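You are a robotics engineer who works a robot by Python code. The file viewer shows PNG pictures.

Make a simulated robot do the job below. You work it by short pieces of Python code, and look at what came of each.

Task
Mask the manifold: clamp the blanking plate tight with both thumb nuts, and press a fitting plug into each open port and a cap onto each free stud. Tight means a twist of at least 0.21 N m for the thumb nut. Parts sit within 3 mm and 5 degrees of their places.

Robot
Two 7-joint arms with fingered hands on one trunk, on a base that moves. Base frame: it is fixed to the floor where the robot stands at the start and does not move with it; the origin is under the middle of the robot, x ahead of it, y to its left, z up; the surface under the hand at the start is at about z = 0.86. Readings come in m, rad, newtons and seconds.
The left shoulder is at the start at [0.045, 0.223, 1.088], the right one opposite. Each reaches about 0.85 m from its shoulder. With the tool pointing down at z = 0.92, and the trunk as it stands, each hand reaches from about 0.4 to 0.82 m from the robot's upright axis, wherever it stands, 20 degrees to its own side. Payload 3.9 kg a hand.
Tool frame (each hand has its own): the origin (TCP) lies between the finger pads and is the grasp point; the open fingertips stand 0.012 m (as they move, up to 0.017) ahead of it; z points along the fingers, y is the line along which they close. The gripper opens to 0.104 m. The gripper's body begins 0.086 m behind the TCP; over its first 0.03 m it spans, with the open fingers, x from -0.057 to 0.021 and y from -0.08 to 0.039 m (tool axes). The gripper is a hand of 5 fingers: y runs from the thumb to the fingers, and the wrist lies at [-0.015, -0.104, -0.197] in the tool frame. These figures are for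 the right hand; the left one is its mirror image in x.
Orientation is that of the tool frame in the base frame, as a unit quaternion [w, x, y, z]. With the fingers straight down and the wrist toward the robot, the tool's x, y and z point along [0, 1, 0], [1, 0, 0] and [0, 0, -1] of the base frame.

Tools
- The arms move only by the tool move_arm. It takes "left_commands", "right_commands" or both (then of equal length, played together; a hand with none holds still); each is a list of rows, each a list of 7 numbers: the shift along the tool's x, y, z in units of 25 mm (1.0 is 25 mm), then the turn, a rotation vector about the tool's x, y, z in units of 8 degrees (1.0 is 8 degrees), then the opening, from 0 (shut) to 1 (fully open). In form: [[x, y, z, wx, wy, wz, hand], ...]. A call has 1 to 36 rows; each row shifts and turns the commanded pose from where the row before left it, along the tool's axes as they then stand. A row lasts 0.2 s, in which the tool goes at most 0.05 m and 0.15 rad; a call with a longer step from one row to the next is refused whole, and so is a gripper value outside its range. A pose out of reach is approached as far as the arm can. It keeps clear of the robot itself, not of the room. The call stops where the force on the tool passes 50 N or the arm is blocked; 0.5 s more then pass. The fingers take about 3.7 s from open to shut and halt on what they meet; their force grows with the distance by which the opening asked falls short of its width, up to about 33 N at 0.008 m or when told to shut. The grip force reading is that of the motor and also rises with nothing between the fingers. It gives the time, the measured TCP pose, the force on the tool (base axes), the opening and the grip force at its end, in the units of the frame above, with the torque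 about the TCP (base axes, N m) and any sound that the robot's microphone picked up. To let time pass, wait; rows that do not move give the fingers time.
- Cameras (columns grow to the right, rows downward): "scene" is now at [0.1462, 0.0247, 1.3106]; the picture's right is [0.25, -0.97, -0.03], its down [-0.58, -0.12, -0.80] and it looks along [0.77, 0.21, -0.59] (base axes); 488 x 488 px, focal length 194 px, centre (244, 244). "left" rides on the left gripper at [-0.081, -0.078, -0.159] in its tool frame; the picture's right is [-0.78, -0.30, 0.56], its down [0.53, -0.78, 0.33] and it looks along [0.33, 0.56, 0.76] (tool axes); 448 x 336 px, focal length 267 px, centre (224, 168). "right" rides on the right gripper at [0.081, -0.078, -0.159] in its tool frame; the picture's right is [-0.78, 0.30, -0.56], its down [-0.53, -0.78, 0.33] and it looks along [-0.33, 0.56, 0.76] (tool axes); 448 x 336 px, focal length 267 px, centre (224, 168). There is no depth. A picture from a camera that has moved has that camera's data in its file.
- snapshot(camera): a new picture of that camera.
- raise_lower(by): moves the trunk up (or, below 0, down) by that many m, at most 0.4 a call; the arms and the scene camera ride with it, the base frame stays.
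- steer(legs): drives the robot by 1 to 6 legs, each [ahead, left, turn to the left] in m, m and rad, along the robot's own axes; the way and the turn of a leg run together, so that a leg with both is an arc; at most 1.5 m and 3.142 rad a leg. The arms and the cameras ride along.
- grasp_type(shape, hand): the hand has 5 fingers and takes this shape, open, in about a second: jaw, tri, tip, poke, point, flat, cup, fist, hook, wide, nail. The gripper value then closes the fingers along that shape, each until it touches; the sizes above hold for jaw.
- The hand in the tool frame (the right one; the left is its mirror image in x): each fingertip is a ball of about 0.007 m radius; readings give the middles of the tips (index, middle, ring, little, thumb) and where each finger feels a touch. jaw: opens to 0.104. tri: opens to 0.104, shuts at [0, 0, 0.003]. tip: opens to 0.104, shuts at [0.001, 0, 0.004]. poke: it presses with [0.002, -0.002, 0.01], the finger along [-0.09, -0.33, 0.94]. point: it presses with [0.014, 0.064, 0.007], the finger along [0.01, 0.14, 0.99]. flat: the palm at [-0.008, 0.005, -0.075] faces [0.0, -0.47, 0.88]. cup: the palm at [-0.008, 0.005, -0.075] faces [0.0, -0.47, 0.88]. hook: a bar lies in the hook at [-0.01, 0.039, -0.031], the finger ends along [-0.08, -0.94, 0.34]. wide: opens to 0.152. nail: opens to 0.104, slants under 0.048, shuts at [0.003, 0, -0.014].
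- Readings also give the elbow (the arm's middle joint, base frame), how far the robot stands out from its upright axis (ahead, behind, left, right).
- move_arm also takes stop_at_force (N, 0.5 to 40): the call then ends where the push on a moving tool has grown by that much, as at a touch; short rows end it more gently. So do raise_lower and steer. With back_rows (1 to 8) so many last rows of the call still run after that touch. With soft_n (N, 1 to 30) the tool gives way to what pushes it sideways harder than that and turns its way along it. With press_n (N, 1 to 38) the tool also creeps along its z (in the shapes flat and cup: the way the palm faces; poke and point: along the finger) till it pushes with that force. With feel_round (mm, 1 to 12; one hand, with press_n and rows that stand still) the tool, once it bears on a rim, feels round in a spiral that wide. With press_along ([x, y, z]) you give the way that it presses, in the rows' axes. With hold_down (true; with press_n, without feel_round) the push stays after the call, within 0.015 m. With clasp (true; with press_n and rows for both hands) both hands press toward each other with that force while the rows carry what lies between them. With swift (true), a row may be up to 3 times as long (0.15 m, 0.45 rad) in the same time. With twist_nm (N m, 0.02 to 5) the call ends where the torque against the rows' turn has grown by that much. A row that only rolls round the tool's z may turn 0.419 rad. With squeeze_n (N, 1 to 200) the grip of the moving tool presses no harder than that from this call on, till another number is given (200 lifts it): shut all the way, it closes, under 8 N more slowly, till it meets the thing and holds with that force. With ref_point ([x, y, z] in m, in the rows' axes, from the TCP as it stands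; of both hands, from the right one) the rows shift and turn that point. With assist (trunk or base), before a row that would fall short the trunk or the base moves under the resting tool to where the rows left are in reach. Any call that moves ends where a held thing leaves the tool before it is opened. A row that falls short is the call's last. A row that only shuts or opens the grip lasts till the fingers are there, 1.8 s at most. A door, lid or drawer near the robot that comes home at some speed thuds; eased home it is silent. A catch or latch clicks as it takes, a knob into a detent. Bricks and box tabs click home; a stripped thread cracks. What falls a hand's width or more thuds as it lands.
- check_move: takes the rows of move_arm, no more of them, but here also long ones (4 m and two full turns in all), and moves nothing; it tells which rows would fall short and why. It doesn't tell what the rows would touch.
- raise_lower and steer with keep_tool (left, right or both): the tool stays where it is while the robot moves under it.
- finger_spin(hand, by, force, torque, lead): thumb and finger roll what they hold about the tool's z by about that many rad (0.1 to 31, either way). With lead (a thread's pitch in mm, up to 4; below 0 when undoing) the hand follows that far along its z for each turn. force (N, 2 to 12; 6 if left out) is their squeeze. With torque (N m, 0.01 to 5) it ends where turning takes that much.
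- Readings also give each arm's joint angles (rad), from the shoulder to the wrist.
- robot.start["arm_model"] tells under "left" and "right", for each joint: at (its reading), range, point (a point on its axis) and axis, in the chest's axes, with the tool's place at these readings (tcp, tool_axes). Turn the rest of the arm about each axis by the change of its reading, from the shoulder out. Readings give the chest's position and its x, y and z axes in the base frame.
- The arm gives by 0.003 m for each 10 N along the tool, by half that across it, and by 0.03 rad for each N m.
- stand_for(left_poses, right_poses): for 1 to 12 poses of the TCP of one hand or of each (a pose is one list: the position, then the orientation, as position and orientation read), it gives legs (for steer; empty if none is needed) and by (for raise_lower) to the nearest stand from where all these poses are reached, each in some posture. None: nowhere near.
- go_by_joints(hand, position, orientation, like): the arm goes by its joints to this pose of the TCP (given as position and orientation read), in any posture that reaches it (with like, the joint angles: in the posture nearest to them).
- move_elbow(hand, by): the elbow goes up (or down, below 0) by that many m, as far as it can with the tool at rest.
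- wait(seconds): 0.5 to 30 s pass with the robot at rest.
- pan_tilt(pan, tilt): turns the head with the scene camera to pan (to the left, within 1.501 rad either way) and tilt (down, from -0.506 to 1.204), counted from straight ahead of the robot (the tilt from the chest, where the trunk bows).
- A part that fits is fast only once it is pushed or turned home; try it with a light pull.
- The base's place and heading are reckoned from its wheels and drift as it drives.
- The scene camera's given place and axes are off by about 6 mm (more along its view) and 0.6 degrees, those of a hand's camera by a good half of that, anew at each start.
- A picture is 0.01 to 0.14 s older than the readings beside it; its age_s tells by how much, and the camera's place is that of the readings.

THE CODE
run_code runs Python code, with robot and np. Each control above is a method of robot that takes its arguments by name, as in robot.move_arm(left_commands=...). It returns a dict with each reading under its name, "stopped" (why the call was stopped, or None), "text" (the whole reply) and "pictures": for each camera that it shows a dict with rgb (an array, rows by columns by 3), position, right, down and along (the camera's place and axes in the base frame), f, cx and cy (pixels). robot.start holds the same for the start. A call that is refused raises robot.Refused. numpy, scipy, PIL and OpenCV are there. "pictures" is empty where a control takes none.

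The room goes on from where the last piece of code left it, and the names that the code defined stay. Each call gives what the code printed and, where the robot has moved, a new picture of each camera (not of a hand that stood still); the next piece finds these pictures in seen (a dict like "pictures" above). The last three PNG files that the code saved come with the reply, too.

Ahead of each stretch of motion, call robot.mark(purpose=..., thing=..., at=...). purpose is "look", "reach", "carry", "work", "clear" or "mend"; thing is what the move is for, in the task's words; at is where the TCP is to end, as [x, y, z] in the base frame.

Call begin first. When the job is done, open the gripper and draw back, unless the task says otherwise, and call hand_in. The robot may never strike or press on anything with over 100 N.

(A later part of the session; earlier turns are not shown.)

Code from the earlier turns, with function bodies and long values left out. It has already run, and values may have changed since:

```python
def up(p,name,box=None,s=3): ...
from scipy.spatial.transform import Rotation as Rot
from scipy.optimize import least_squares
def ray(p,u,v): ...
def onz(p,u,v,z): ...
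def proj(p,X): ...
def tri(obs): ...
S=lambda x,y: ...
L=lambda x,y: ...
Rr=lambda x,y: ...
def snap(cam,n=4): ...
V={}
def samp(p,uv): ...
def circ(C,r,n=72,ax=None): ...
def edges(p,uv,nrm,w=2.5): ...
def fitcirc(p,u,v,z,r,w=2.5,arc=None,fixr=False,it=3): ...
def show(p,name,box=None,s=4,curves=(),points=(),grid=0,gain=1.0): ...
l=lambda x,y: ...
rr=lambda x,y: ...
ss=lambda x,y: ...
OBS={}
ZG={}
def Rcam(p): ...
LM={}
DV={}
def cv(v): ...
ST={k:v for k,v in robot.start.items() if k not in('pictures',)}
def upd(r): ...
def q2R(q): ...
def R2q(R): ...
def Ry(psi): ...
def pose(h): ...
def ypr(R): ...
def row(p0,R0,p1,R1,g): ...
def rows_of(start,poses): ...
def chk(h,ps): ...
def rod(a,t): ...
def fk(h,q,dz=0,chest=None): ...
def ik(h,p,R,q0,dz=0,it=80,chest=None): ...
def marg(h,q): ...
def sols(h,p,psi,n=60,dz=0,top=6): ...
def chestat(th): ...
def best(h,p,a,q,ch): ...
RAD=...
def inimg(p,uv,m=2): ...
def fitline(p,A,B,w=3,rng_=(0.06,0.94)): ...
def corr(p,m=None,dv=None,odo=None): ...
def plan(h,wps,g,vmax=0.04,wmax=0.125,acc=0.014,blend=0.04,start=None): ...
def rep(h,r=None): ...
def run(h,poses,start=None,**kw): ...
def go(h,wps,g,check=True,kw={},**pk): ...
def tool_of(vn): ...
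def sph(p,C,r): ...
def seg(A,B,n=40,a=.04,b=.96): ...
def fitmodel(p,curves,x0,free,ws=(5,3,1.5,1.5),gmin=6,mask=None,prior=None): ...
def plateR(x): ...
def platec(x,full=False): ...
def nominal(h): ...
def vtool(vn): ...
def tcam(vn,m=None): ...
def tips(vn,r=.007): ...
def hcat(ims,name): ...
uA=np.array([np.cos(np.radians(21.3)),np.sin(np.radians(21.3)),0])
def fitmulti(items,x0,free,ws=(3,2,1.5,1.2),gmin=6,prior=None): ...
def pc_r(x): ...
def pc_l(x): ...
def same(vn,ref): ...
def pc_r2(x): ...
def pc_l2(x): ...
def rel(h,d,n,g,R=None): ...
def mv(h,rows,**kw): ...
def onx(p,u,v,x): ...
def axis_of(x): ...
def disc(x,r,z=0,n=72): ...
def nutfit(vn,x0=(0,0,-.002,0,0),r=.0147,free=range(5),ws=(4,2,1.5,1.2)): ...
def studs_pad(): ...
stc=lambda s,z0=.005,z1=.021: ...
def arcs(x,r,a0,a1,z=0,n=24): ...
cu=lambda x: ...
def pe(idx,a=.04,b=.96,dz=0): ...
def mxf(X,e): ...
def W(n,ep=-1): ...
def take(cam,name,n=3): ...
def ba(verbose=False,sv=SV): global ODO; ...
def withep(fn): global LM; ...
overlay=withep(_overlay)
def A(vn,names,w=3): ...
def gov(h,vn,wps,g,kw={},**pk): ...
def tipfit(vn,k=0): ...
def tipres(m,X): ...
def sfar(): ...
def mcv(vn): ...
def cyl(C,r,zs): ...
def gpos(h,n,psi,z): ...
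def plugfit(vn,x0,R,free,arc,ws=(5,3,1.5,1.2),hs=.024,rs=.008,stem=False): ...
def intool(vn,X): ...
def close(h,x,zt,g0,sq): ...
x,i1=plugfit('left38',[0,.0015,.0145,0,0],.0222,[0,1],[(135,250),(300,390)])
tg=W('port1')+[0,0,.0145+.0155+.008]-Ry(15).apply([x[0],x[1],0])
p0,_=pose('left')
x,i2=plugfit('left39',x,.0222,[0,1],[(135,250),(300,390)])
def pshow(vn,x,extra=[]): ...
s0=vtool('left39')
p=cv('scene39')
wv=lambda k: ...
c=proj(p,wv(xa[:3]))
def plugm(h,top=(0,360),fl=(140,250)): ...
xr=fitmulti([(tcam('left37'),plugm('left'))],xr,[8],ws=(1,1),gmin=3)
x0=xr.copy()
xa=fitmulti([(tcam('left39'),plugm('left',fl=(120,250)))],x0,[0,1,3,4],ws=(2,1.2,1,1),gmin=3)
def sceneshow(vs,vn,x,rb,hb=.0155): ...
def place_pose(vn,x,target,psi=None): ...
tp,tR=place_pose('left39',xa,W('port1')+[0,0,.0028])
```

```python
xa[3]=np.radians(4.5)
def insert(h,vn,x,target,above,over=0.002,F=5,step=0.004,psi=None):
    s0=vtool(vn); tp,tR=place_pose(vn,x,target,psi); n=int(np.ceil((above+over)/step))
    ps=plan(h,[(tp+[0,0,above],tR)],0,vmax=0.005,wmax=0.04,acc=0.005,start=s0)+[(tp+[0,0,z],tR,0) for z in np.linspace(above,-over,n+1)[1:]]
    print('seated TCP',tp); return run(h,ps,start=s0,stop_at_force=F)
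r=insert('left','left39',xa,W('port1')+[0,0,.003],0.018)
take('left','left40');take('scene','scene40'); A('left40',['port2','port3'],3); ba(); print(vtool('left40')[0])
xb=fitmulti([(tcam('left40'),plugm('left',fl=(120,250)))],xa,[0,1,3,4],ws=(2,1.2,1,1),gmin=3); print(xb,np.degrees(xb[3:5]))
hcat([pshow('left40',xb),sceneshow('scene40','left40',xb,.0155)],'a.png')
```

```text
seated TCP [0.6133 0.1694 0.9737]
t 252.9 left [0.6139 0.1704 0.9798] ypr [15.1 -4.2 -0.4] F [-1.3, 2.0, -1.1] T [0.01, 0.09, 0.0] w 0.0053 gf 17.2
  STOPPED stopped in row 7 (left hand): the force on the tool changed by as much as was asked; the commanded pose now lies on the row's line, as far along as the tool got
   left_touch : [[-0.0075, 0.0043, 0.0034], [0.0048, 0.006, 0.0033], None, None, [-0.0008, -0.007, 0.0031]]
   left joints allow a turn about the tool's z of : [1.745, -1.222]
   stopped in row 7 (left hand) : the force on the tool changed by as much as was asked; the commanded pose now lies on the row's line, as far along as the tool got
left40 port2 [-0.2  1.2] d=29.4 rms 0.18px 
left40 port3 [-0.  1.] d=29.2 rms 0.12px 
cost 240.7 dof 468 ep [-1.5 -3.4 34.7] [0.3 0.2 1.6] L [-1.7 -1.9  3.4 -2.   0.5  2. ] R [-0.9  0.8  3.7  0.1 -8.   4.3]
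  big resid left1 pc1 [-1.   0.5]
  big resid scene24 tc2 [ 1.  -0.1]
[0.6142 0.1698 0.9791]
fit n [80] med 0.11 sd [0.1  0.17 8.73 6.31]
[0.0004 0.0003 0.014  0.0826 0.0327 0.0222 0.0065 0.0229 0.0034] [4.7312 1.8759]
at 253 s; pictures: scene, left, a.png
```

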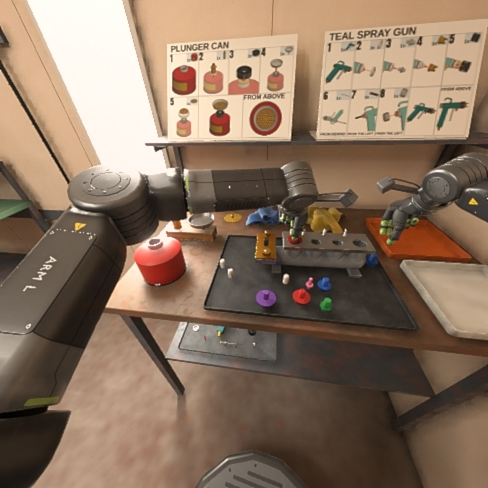

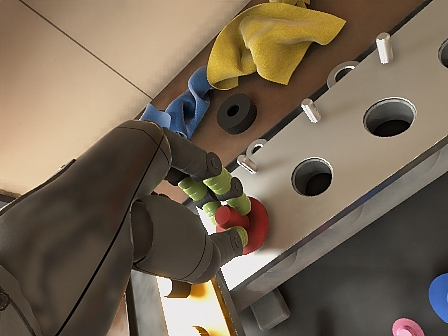

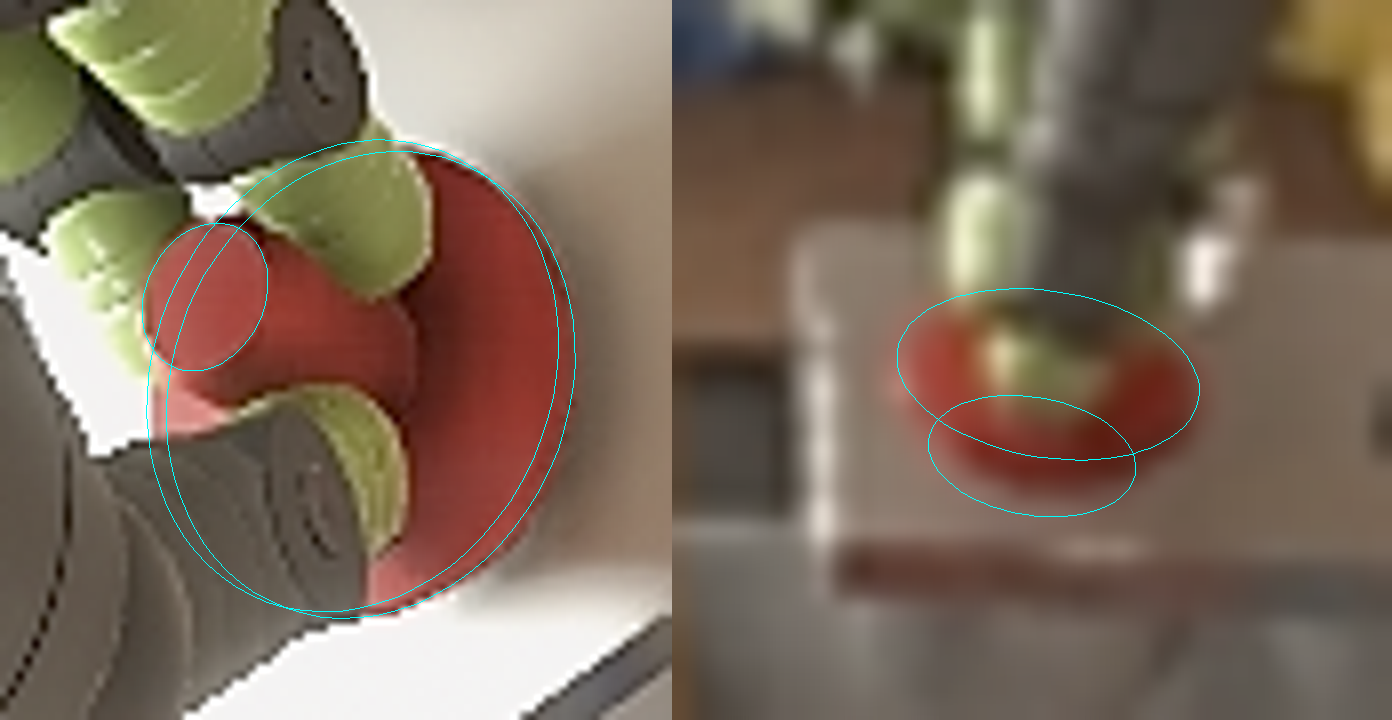

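```python
def press(h,F,n=7,**kw):
    a=pose(h)[1].inv().apply([0,0,-1.])
    return mv(h,[[0,0,0,0,0,0,0]]*n,press_n=F,press_along=[float(k) for k in a],**kw)
robot.mark(purpose='work',thing='plug',at=[0.6135,0.1695,0.9735])
r=press('left',20)
take('left','left41');take('scene','scene41'); A('left41',['port2','port3'],3); ba(); s0=vtool('left41'); print(s0[0])
xb=fitmulti([(tcam('left41'),plugm('left',fl=(120,250)))],xb,[0,1,3,4],ws=(3,2,1.2,1,1),gmin=3); print(xb,np.degrees(xb[3:5]))
def seatfit(vn,n,x,fl=(120,250),top=(0,360),z0=.003):
    """height of a plug known to be on the port's axis"""
    s0=vtool(vn); h=V[vn]['cam']; X=W(n,V[vn]['ep']); a=s0[1].inv().apply([0,0,-1.])
    def tox(y):
        z=x.copy(); z[:3]=s0[1].inv().apply(X+[0,0,y[0]]-s0[0])+[y[3],y[4],0]; z[3]=-a[1]+y[1]; z[4]=a[0]+y[2]; return z
    y=fitmulti([(tcam(vn),lambda y:plugm(h,top,fl)(tox(y)))],[z0,0,0,0,0],range(5),ws=(3,2,1.2,1,1),gmin=3,prior=lambda y:np.repeat(y[3:]/.003,30))
    print(n,'flange top above the face %.1f mm'%(y[0]*1000),'tilt',np.round(np.degrees(y[1:3]),1),'off',np.round(y[3:]*1000,1)); return tox(y)
xs_=seatfit('left41','port1',xb)
hcat([pshow('left41',xs_),sceneshow('scene41','left41',xs_,.0222,.003)],'a.png')
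```

```text
t 254.5 left [0.6145 0.17   0.9738] ypr [15.1 -4.8 -0.8] F [-6.2, 1.0, 20.1] T [-0.04, 0.08, 0.04] w 0.0065 gf 18.0
   left_mean force : [-4.38, 0.41, 11.18]
   left_touch : [[-0.0057, 0.0036, 0.0032], [0.0059, 0.0062, 0.0056], None, None, [0.0003, -0.009, 0.0047]]
   right_mean force : [0.13, -0.05, 0.02]
   left joints allow a turn about the tool's z of : [1.745, -1.396]
   heard : snap
left41 port2 [0.7 0.1] d=29.3 rms 0.20px 
left41 port3 [ 0.7 -0. ] d=29.1 rms 0.16px 
cost 241.2 dof 472 ep [-1.5 -3.4 34.8] [0.3 0.2 1.6] L [-1.7 -1.8  3.4 -1.9  0.5  1.8] R [-0.8  0.8  3.7  0.1 -8.   4.3]
  big resid left1 pc1 [-1.   0.5]
  big resid scene24 tc2 [ 1.  -0.1]
[0.6145 0.1691 0.9729]
fit n [79] med 0.1 sd [0.09 0.16 8.56 6.61]
[0.0017 0.0005 0.014  0.0717 0.0096 0.0222 0.0065 0.0229 0.0034] [4.1085 0.5488]
fit n [80] med 0.11 sd [0.53 9.68 8.82 0.15 0.21]
port1 flange top above the face 3.9 mm tilt [-1.2  1. ] off [-0.3  0.3]
at 255 s; pictures: scene, left, a.png
```

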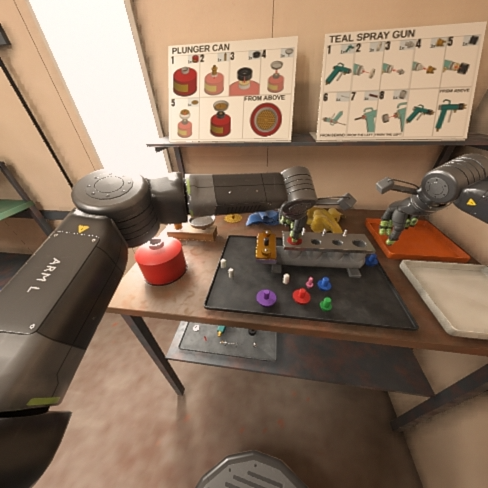

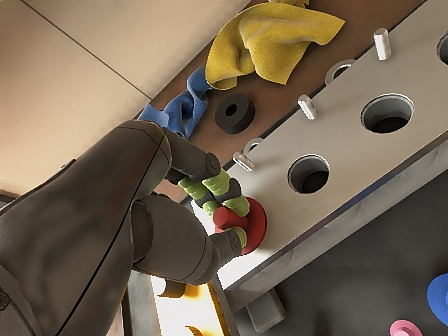

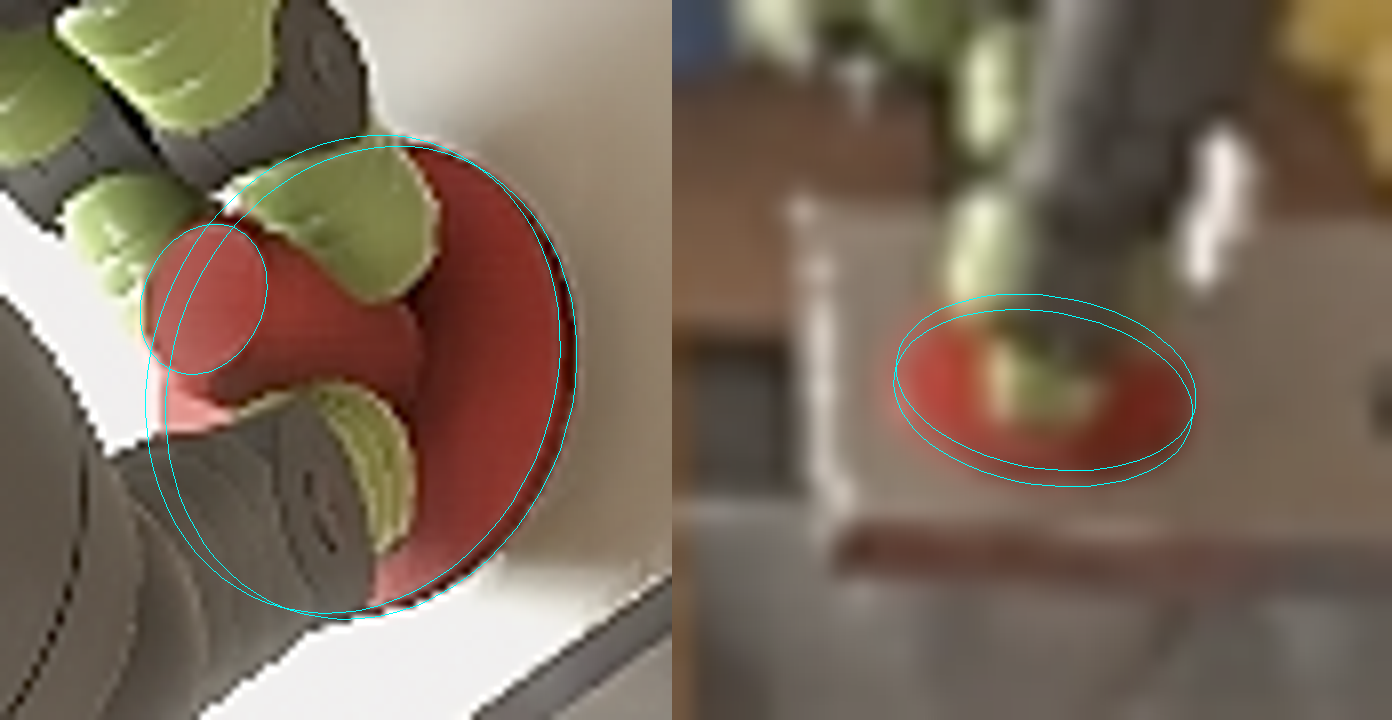

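```python
def pull(h,target=-2.5,k=0.00029):
    F0=ST[h+'_force'][2]; z0=ST[h+'_position'][2]
    r=mv(h,rel(h,[0,0,F0*k*0.9],2,0)+[[0,0,0,0,0,0,0]]*2); F1=r[h+'_mean force'][2]
    if F1>target+1: r=mv(h,rel(h,[0,0,(F1-target)*k],1,0)+[[0,0,0,0,0,0,0]]*2)
    print('pull',r[h+'_mean force'],'rise %.1f'%((ST[h+'_position'][2]-z0)*1000)); return r[h+'_mean force'][2]
pull('left')
```

```text
t 255.4 left [0.6149 0.1701 0.974 ] ypr [15.1 -4.6 -0.7] F [-6.2, 0.1, 10.7] T [0.0, 0.1, 0.08] w 0.0062 gf 18.6
   left_mean force : [-7.12, -0.33, 11.51]
   left_touch : [[-0.0064, 0.0036, 0.0032], [0.0061, 0.006, 0.0048], None, None, [0.001, -0.0079, 0.0026]]
   right_mean force : [-0.24, -0.05, -0.21]
   left joints allow a turn about the tool's z of : [1.745, -1.396]
t 256.1 left [0.6147 0.1701 0.9742] ypr [15.1 -4.5 -0.6] F [-5.0, -0.7, 5.2] T [0.01, 0.04, 0.0] w 0.0061 gf 18.1
   left_mean force : [-5.3, -0.05, 6.63]
   left_touch : [[-0.0064, 0.0046, 0.003], [0.0056, 0.0068, 0.0049], None, None, [0.0002, -0.0066, 0.0033]]
   right_mean force : [-0.17, -0.01, 0.19]
   left joints allow a turn about the tool's z of : [1.745, -1.396]
pull [-5.3, -0.05, 6.63] rise 0.4
at 256 s; pictures: scene
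```

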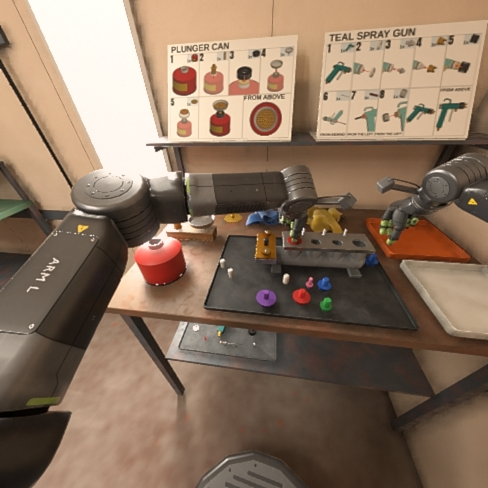

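```python
r=mv('left',rel('left',[-.001,0,.0058],2,0)+[[0,0,0,0,0,0,0]]*2)
```

```text
t 257.0 left [0.6119 0.1697 0.9748] ypr [15.2 -4.3 -0.5] F [-3.1, -0.6, -3.4] T [0.03, 0.02, 0.0] w 0.0063 gf 17.9
   left_mean force : [-4.4, -0.43, -2.28]
   left_touch : [[-0.006, 0.0044, 0.0034], [0.0057, 0.0059, 0.0044], None, None, [0.0015, -0.0075, 0.0034]]
   right_mean force : [0.06, -0.26, 0.16]
   left joints allow a turn about the tool's z of : [1.745, -1.396]
at 257 s; pictures: scene
```

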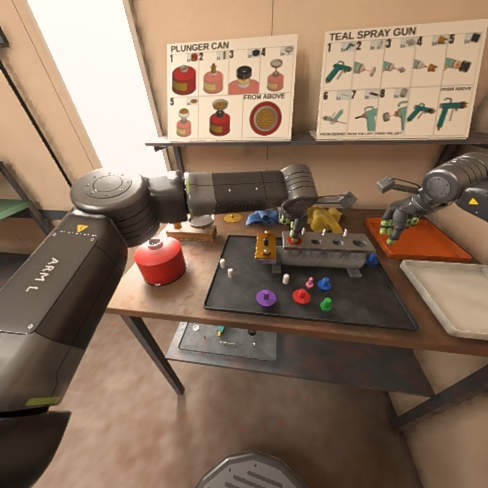

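```python
p0,R0=pose('left')
robot.mark(purpose='clear',thing='plug',at=[0.59,0.15,1.03])
ps=[(p0,R0,0.27)]+plan('left',[(p0+[0,0,.04],None),(p0+[-.03,-.03,.055],12)],0.35,vmax=0.03)
r=run('left',ps)
take('left','left42'); A('left42',['port2','port3','blue1f'],4); ba(); print(vtool('left42')[0])
xs_=seatfit('left42','port1',xb,fl=(130,250)); pshow('left42',xs_).save('b.png')
overlay('left42','a.png',None,3,names=['port2','port3','port4','blue1f','red2f'])
for h,n,angs in [('left','boss1',[-15,-25,-35]),('right','boss2',[-25,-15,45,60])]:
    for a in angs:
        X=W(n); q,e=best(h,[X[0],X[1],.935],a,ST[h+'_joint angles'],None); print(h,a,np.round(q,2),round(e,4),chk(h,[([X[0],X[1],1.02],a),([X[0],X[1],.925],a)])['text'].split('\n')[0][:150])
```

```text
t 259.8 left [0.5833 0.1422 1.0289] ypr [12.  -0.3  0.1] F [-0.1, 0.0, 1.0] T [0.0, -0.04, 0.0] w 0.038 gf 0.1
   left joints allow a turn about the tool's z of : [1.745, -1.222]
left42 port2 [2.  1.8] d=29.4 rms 0.12px 
left42 port3 [2.1 1.4] d=29.2 rms 0.11px 
left42 blue1f [2.1 0.8] d=35.6 rms 0.07px 
cost 250.1 dof 478 ep [-1.5 -3.4 34.8] [0.3 0.2 1.6] L [-1.8 -1.7  3.3 -2.3  0.7  1.5] R [-0.9  0.7  3.6  0.2 -8.   3.8]
  big resid left1 pc1 [-1.   0.5]
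  big resid scene24 tc2 [ 1.  -0.1]
[0.5841 0.1411 1.0293]
fit n [80] med 0.03 sd [ 0.53 10.26  9.43  0.16  0.19]
port1 flange top above the face 4.6 mm tilt [-1.2  1.1] off [-0.1  0.1]
left -15 [ 1.72 -0.07 -1.35  0.45  1.4  -1.04 -0.02] 0.0 left hand would fall short: row 1 (row 1: the arm is stretched; short by 0.005 m and 0.017 rad; another posture of the arm reaches the last pose; with
left -25 [ 1.76 -0.19 -1.44  0.13  1.72 -1.05 -0.44] 0.0005 left hand would fall short: row 1, 2 (row 1: the arm is stretched; short by 0.012 m and 0.052 rad; another posture of the arm reaches the last pose; w
left -35 [ 1.73 -0.07 -1.43  0.33  1.77 -1.08 -0.53] 0.0144 left hand would fall short: row 1, 2 (row 1: the arm is stretched; short by 0.019 m and 0.122 rad; the last pose is in reach with the trunk moved by -
right -25 [ 1.78 -0.14 -1.68  0.24 -2.01  1.32 -2.01] 0.0 right hand would fall short: row 1 (row 1: the arm is stretched; short by 0.009 m and 0.035 rad; another posture of the arm reaches the last pose; wit
right -15 [ 1.8   0.02 -1.68  0.53 -2.    1.28 -2.04] 0.0 every row is in reach
right 45 [ 1.73  0.38 -1.46  0.88 -1.74  0.99 -3.  ] 0.0605 right hand would fall short: row 1, 2 (row 1: joint 7 at its end (1 is at the shoulder); short by 0.049 m and 0.192 rad; another posture of the arm re
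right 60 [ 1.8   0.57 -1.61  1.06 -1.69  0.89 -3.  ] 0.1615 right hand would fall short: row 1, 2 (row 1: joint 7 at its end (1 is at the shoulder); short by 0.078 m and 0.454 rad; the last pose is in reach wit
at 260 s; pictures: scene, left, b.png, a.png
```

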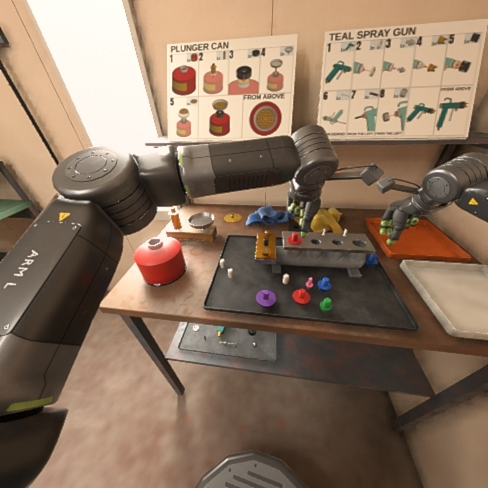

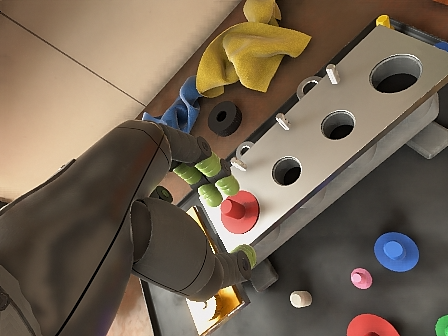

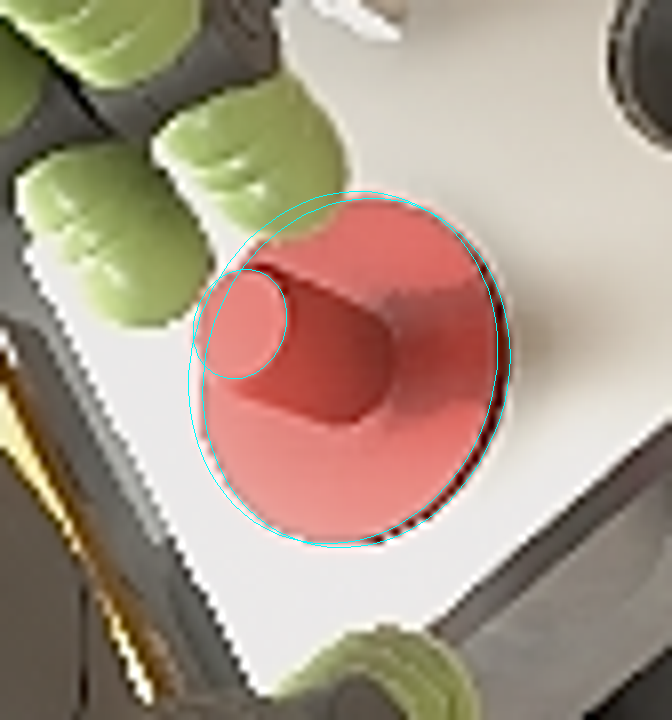

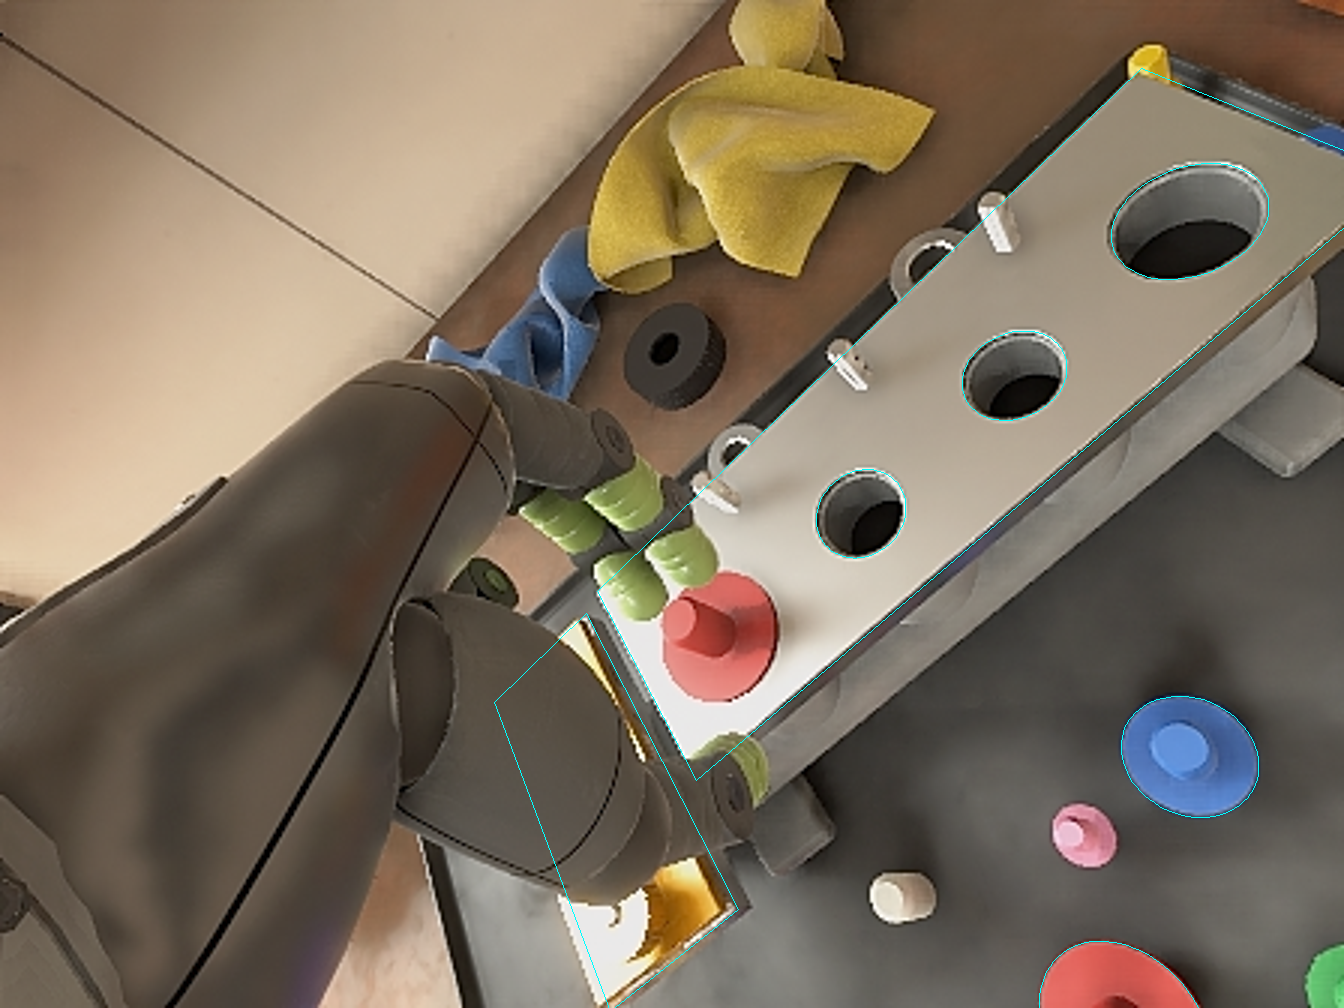

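```python
pk=LM['pinkf']
robot.mark(purpose='reach',thing='plug',at=[float(pk[0]),float(pk[1]),0.897])
r=upd(robot.steer(legs=[[0.06,0,0]],keep_tool='both')); rep('left',r);rep('right'); print(ST['robot x, y, heading'])
r=upd(robot.grasp_type(shape='tip',hand='left'))
take('left','left43');take('right','right43');take('scene','scene43')
for vn,ns in [('left43',['port2','port3','port4','blue1f']),('right43',['port4']),('scene43',['purplef','red2f'])]: A(vn,ns,4)
overlay('left43','a.png',None,2.5,names=['port2','port3','port4','blue1f','red2f']);overlay('right43','b.png',None,2.5,names=['port3','port4','blue2f'])
```

```text
t 261.8 left [0.5836 0.1403 1.0307] ypr [12.  -0.3  0.1] F [0.0, 0.6, 0.4] T [-0.01, -0.01, -0.01] w 0.038 gf 0.1
t 261.8 right [ 0.7288 -0.0678  0.9791] ypr [11.1  0.8 -0.1] F [0.0, 0.8, 0.1] T [0.01, 0.01, -0.02] w 0.0347 gf 0.0
[0.0579, 0.0161, 0.254]
left43 port2 [1.3 0.9] d=29.3 rms 0.11px 
left43 port3 [1.4 0.5] d=29.3 rms 0.16px 
left43 port4 [1.6 1. ] d=38.0 rms 0.21px 
left43 blue1f [1.4 0.3] d=35.6 rms 0.07px 
right43 port4 [-0.5 -0.3] d=37.4 rms 0.27px 
scene43 purplef [ 0.8 -0.8] d=53.3 rms 0.09px 
scene43 red2f [ 0.8 -0.8] d=45.9 rms 0.10px
at 263 s; pictures: scene, left, a.png, b.png
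```

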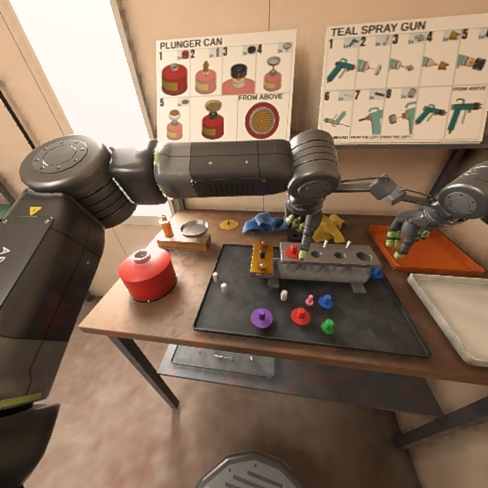

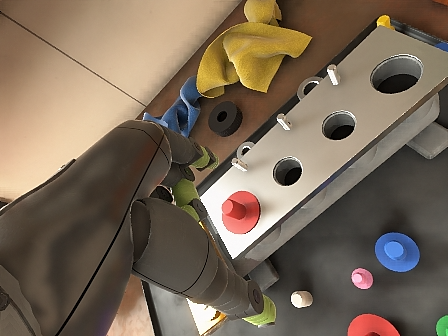

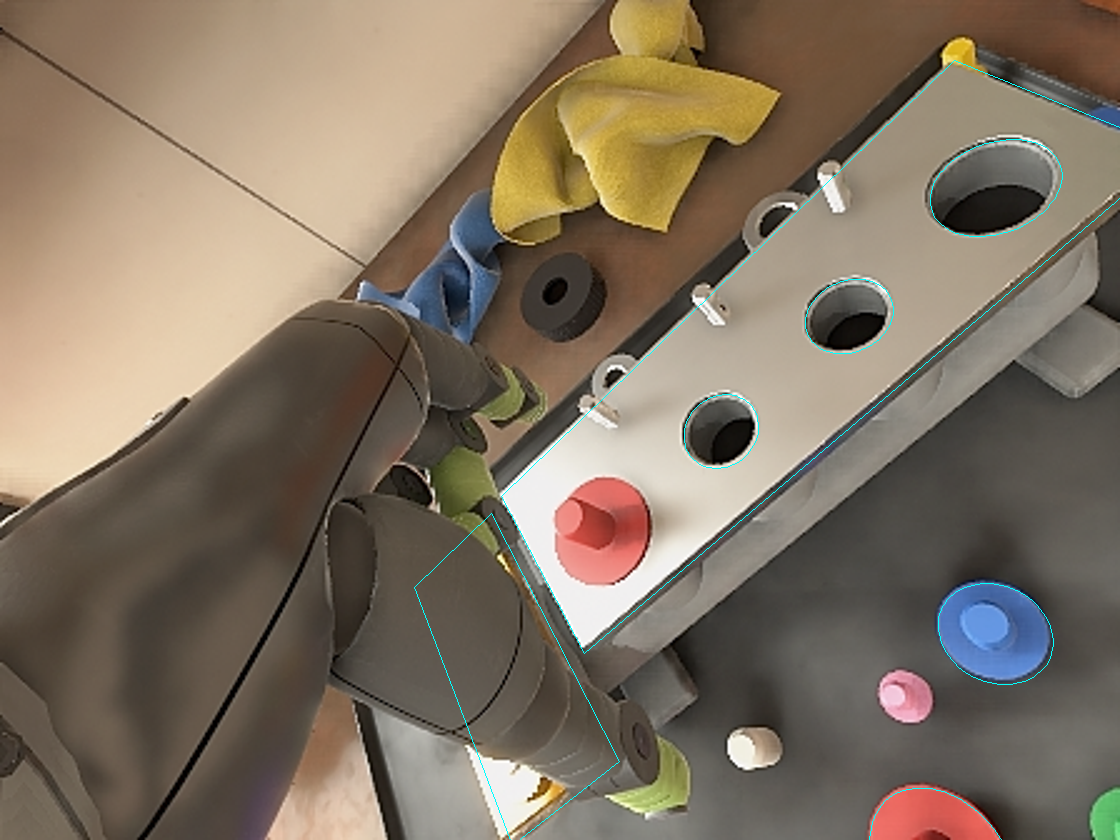

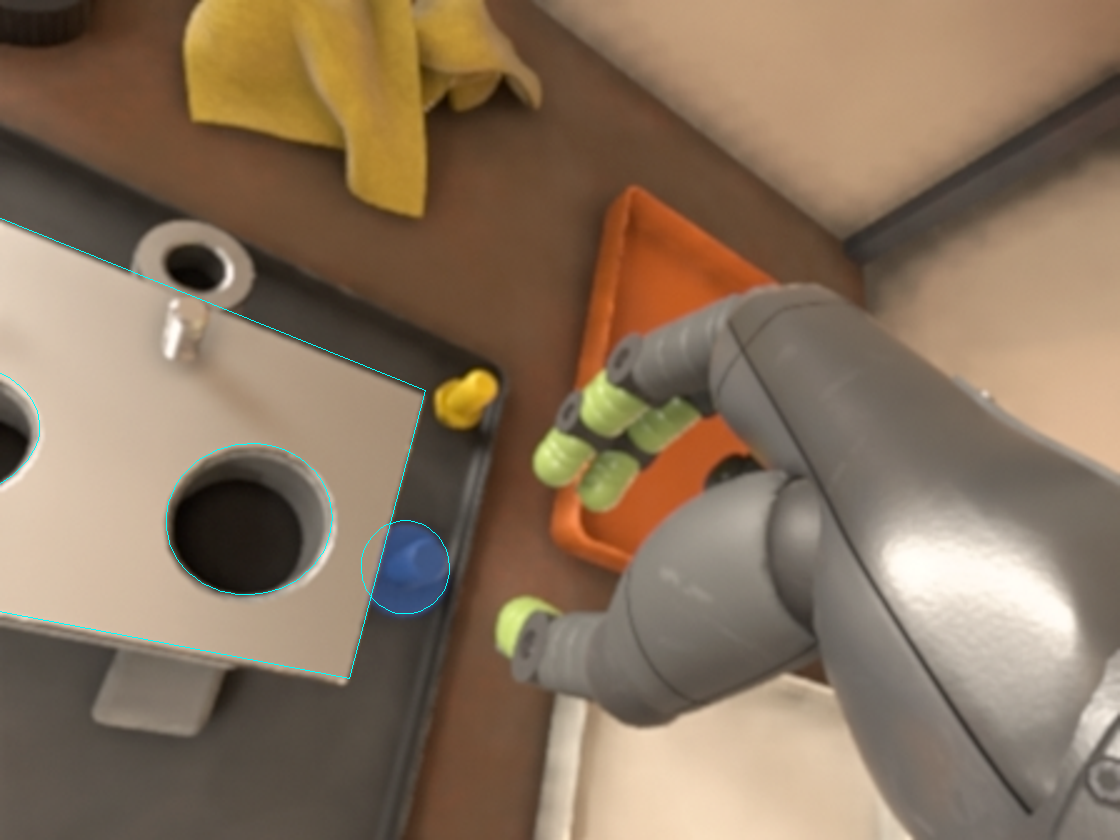

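```python
late={k:OBS.pop(k) for k in list(OBS) if k[0].endswith('43')}
for vn in ['left42','left39']:
    p=cv(vn); f=fitcirc(p,*proj(p,LM['pinkf']),LM['pinkf'][2],.0095,w=2.5); print(vn,f['C'],f['r'],f['rms']); OBS[vn,'pinkf']=(*f['uv'],.4)
OBS['left42','pinkt']=(1070/3,832/3,.5);OBS['left39','pinkt']=(1203/3,964/3,.5);OBS['left42','yellowt']=(1149/3,54/3,.7)
ZG['yellowf']=ZG['pinkf']='smallf';ZG['yellowt']=ZG['pinkt']='smallt'
ba(['pinkf','pinkt','yellowf','yellowt'])
RAD.update(pinkf=.0095,port1=.019,port4=.019,port2=.0147,port3=.0147)
def loc(vn,names=(),pts={},w=4,arcs_={}):
    """pose of one view against the frozen map"""
    for it in range(2):
        before=dict(OBS)
        if names:
            import io,contextlib
            with contextlib.redirect_stdout(io.StringIO()): A(vn,names,w if it==0 else 2)
        o={k[1]:OBS[k] for k in OBS if k[0]==vn}; OBS.clear(); OBS.update(before); o.update(pts)
        for n,(r_,arc) in arcs_.items():
            p=cv(vn); X=W(n,V[vn]['ep']); f=fitcirc(p,*proj(p,X),X[2],r_,w=w if it==0 else 2,arc=arc,fixr=True); o[n]=(*f['uv'],.5)
        X=np.array([W(n,V[vn]['ep']) for n in o]); U=np.array(list(o.values()))
        s=least_squares(lambda d:np.r_[((proj(corr(V[vn],None,d),X)-U[:,:2])/U[:,2:]).ravel(),d/[.0015,.0015,.0007,.0012,.0012,.002]],np.zeros(6),x_scale=1e-3,loss='soft_l1')
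        DV[vn]=s.x
    print(vn,'loc',np.round(s.x*1000,1),{n:np.round(e,1).tolist() for n,e in zip(o,proj(cv(vn),X)-U[:,:2])}, vtool(vn)[0] if V[vn]['cam']!='scene' else '')
loc('left43',['port2','port3','port4','blue1f'])
pk=LM['pinkf']; tg=np.array([pk[0],pk[1],LM['pinkt'][2]-.0035])-Ry(8).apply([0,-.001,0])
r=gov('left','left43',[(tg+[0,0,.105],8),(tg,8)],0.27,vmax=0.015,acc=0.008)
take('left','left44'); loc('left44',['blue1f'])
d=intool('left44',LM['pinkf']); print(d,ST['left_fingertips'])
xk=np.r_[d,0,0,.0095,.0045,.022,.003]
xk=fitmulti([(tcam('left44'),lambda x:plugm('left')(x)+[arcs(x,x[5],270,330),arcs(x,x[5],90,130)])],xk,[0,1,5,6,7,8],ws=(2.5,1.5,1,1),gmin=3); print(xk)
pshow('left44',xk).save('a.png')
```

```text
left42 [0.5399 0.0925 0.8798] 0.009314382023687532 0.0864635579831026
left39 [0.5393 0.0923 0.8798] 0.009292659994186174 0.06656403375975961
cost 263.7 dof 490 ep [-1.5 -3.3 34.8] [0.3 0.2 1.6] L [-1.8 -1.7  3.4 -2.2  0.8  1.7] R [-0.9  0.8  3.6  0.6 -7.8  4. ]
pinkf [0.5396 0.0927 0.8787] [0.4 0.4 1.4]
pinkt [0.5395 0.093  0.9015] [0.5 0.4 1.4]
yellowf [ 0.8049 -0.0292  0.8787] [1.2 0.8 1.4]
yellowt [ 0.8042 -0.0305  0.9015] [1.2 0.6 1.4]
  big resid left1 pc1 [-1.   0.5]
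  big resid scene24 tc2 [ 1.  -0.1]
left43 loc [ 0.7  1.  -0.6 -0.   0.3  1.2] {'port2': [0.2, -0.1], 'port3': [-0.1, -0.1], 'port4': [0.6, -0.4], 'blue1f': [-0.1, 0.2]} [0.5842 0.1412 1.0302]
t 265.9 left [0.5384 0.0914 0.8975] ypr [ 8.1  0.1 -0.1] F [-0.7, 0.4, -0.2] T [-0.02, 0.0, -0.01] w 0.0291 gf 0.1
   left joints allow a turn about the tool's z of : [3.491, -2.094]
left44 loc [ 0.4  0.1 -0.  -0.   0.1 -0. ] {'blue1f': [0.0, 0.0]} [0.54   0.0925 0.8966]
[ 0.0003 -0.0003  0.0179] [[0.0001, 0.0213, 0.0037], [0.0087, -0.0032, -0.0461], [0.0252, -0.007, -0.055], [0.0361, -0.0082, -0.062], [0.0002, -0.0218, 0.003]]
fit n [128] med 0.19 sd [0.18 0.12 0.07 0.08 0.34 0.57]
[ 0.0004 -0.0001  0.0179  0.      0.      0.0092  0.0036  0.0228  0.0032]
at 266 s; pictures: scene, left, a.png
```

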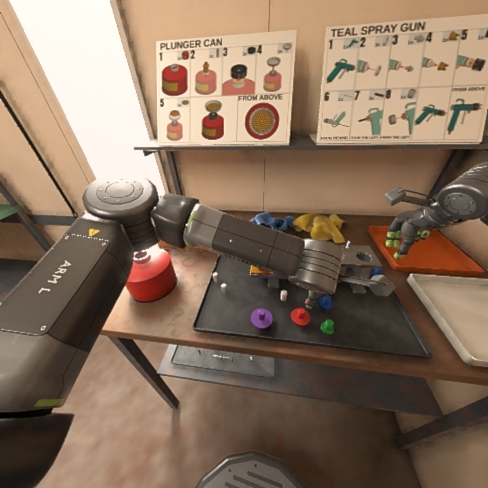

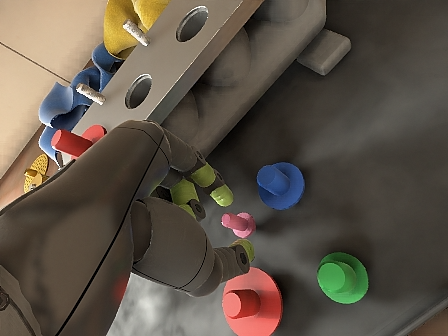

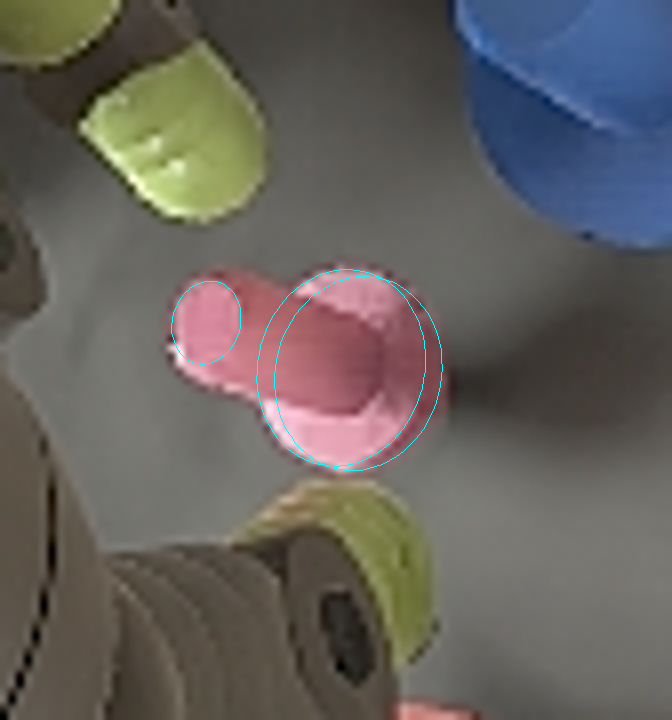

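```python
r=mv('left',[[0.012,0.035,0,0,0,0,0.2],[0,0,0,0,0,0,0]],squeeze_n=16); print(ST['left_fingertips'])
take('left','left45')
def held(vn,x0,fl=(130,235),top=(0,360),ws=(4,2.5,1.5,1,1)):
    x=fitmulti([(tcam(vn),plugm(V[vn]['cam'],top,fl))],x0,[0,1,3,4],ws=ws,gmin=3); print('held',x[:3],'tilt',np.round(np.degrees(x[3:5]),1)); return x
xk2=held('left45',xk); pshow('left45',xk2).save('a.png')
```

```text
t 268.2 left [0.5416 0.0924 0.8983] ypr [ 8.1  0.1 -0.1] F [-0.1, -0.2, -0.5] T [0.0, 0.01, 0.0] w 0.005 gf 15.8
   left_touch : [[-0.0009, 0.0044, 0.0039], None, None, None, [0.0001, -0.0039, 0.0033]]
   left joints allow a turn about the tool's z of : [3.316, -2.094]
[[-0.0013, 0.0085, 0.0034], [0.0088, -0.0032, -0.0531], [0.0257, -0.0063, -0.0624], [0.0361, -0.0068, -0.0672], [-0.0004, -0.0083, 0.0025]]
fit n [80] med 0.22 sd [0.11 0.17 9.94 7.12]
held [0.0014 0.0008 0.0179] tilt [0.4 2.2]
at 268 s; pictures: scene, left, a.png
```

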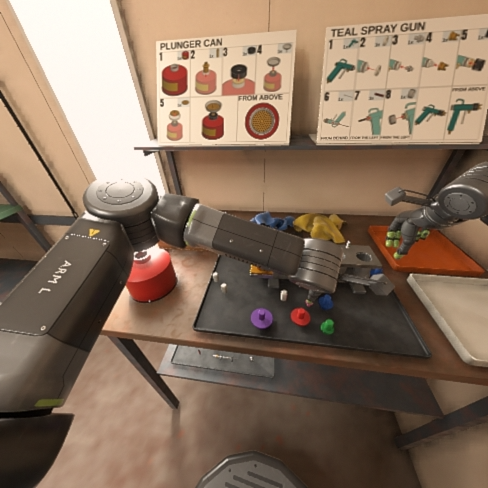

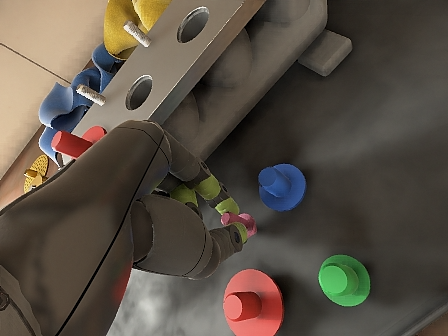

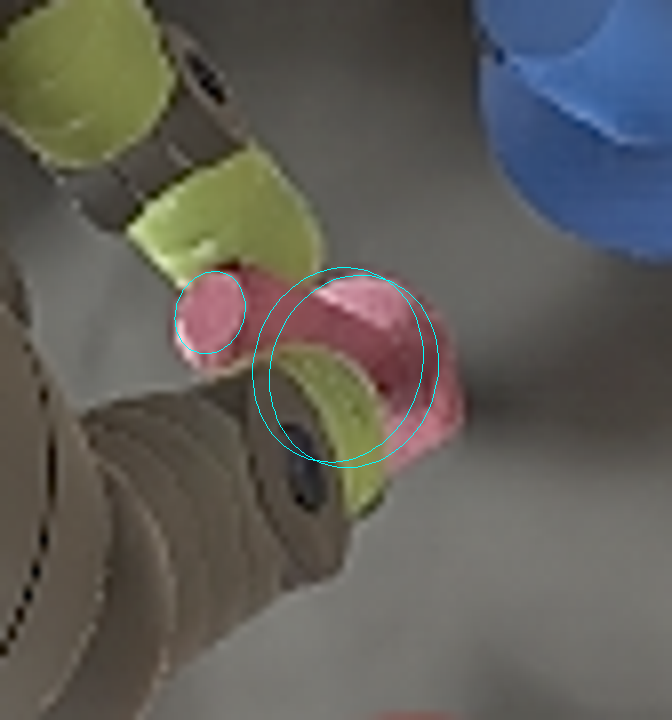

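```python
B=W('boss1'); tg=np.array([B[0],B[1],0.962])+0.002*uA
robot.mark(purpose='carry',thing='plug',at=[float(B[0]),float(B[1]),0.935])
p0,_=pose('left')
r=gov('left',None,[(p0+[-.003,0,.14],8),(tg+[0,0,.08],-22),(tg,-22)],0,acc=0.01,blend=0.04)
take('left','left46');take('scene','scene46')
loc('left46',['port2'],arcs_={'boss2':(.017,[(150,330)])})
x0=xk.copy(); x0[:5]=[0,-.001,.018,.1,0]
xk2=held('left46',x0,ws=(2,1.5,1,1))
ex=[circ(W('boss1'),r_) for r_ in(.0065,.015)]+[circ(W('boss2'),r_) for r_ in(.0085,.017)]
overlay('left46','a.png',None,3,names=['port2','port3'],extra=ex)
hcat([pshow('left46',xk2,[disc(xk2,.0045,.016)]),sceneshow('scene46','left46',xk2,.0045,.016)],'b.png')
```

```text
t 271.3 left [0.7085 0.173  0.9626] ypr [-22.2  -0.1   0.2] F [0.4, -0.3, -0.4] T [0.02, -0.01, -0.02] w 0.0049 gf 16.0
   left_touch : [[-0.0016, 0.0054, 0.0042], None, None, None, [-0.0006, -0.0029, 0.0027]]
   left joints allow a turn about the tool's z of : [0.698, -1.396]
left46 loc [-0.2  0.8  0.2 -0.1  0.   0.2] {'port2': [-0.4, -0.2], 'boss2': [0.1, 0.1]} [0.7088 0.1732 0.9623]
fit n [80] med 0.2 sd [ 0.1   0.2  10.8   7.01]
held [ 0.    -0.001  0.018] tilt [ 5.9 -0.3]
at 271 s; pictures: scene, left, a.png, b.png
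```

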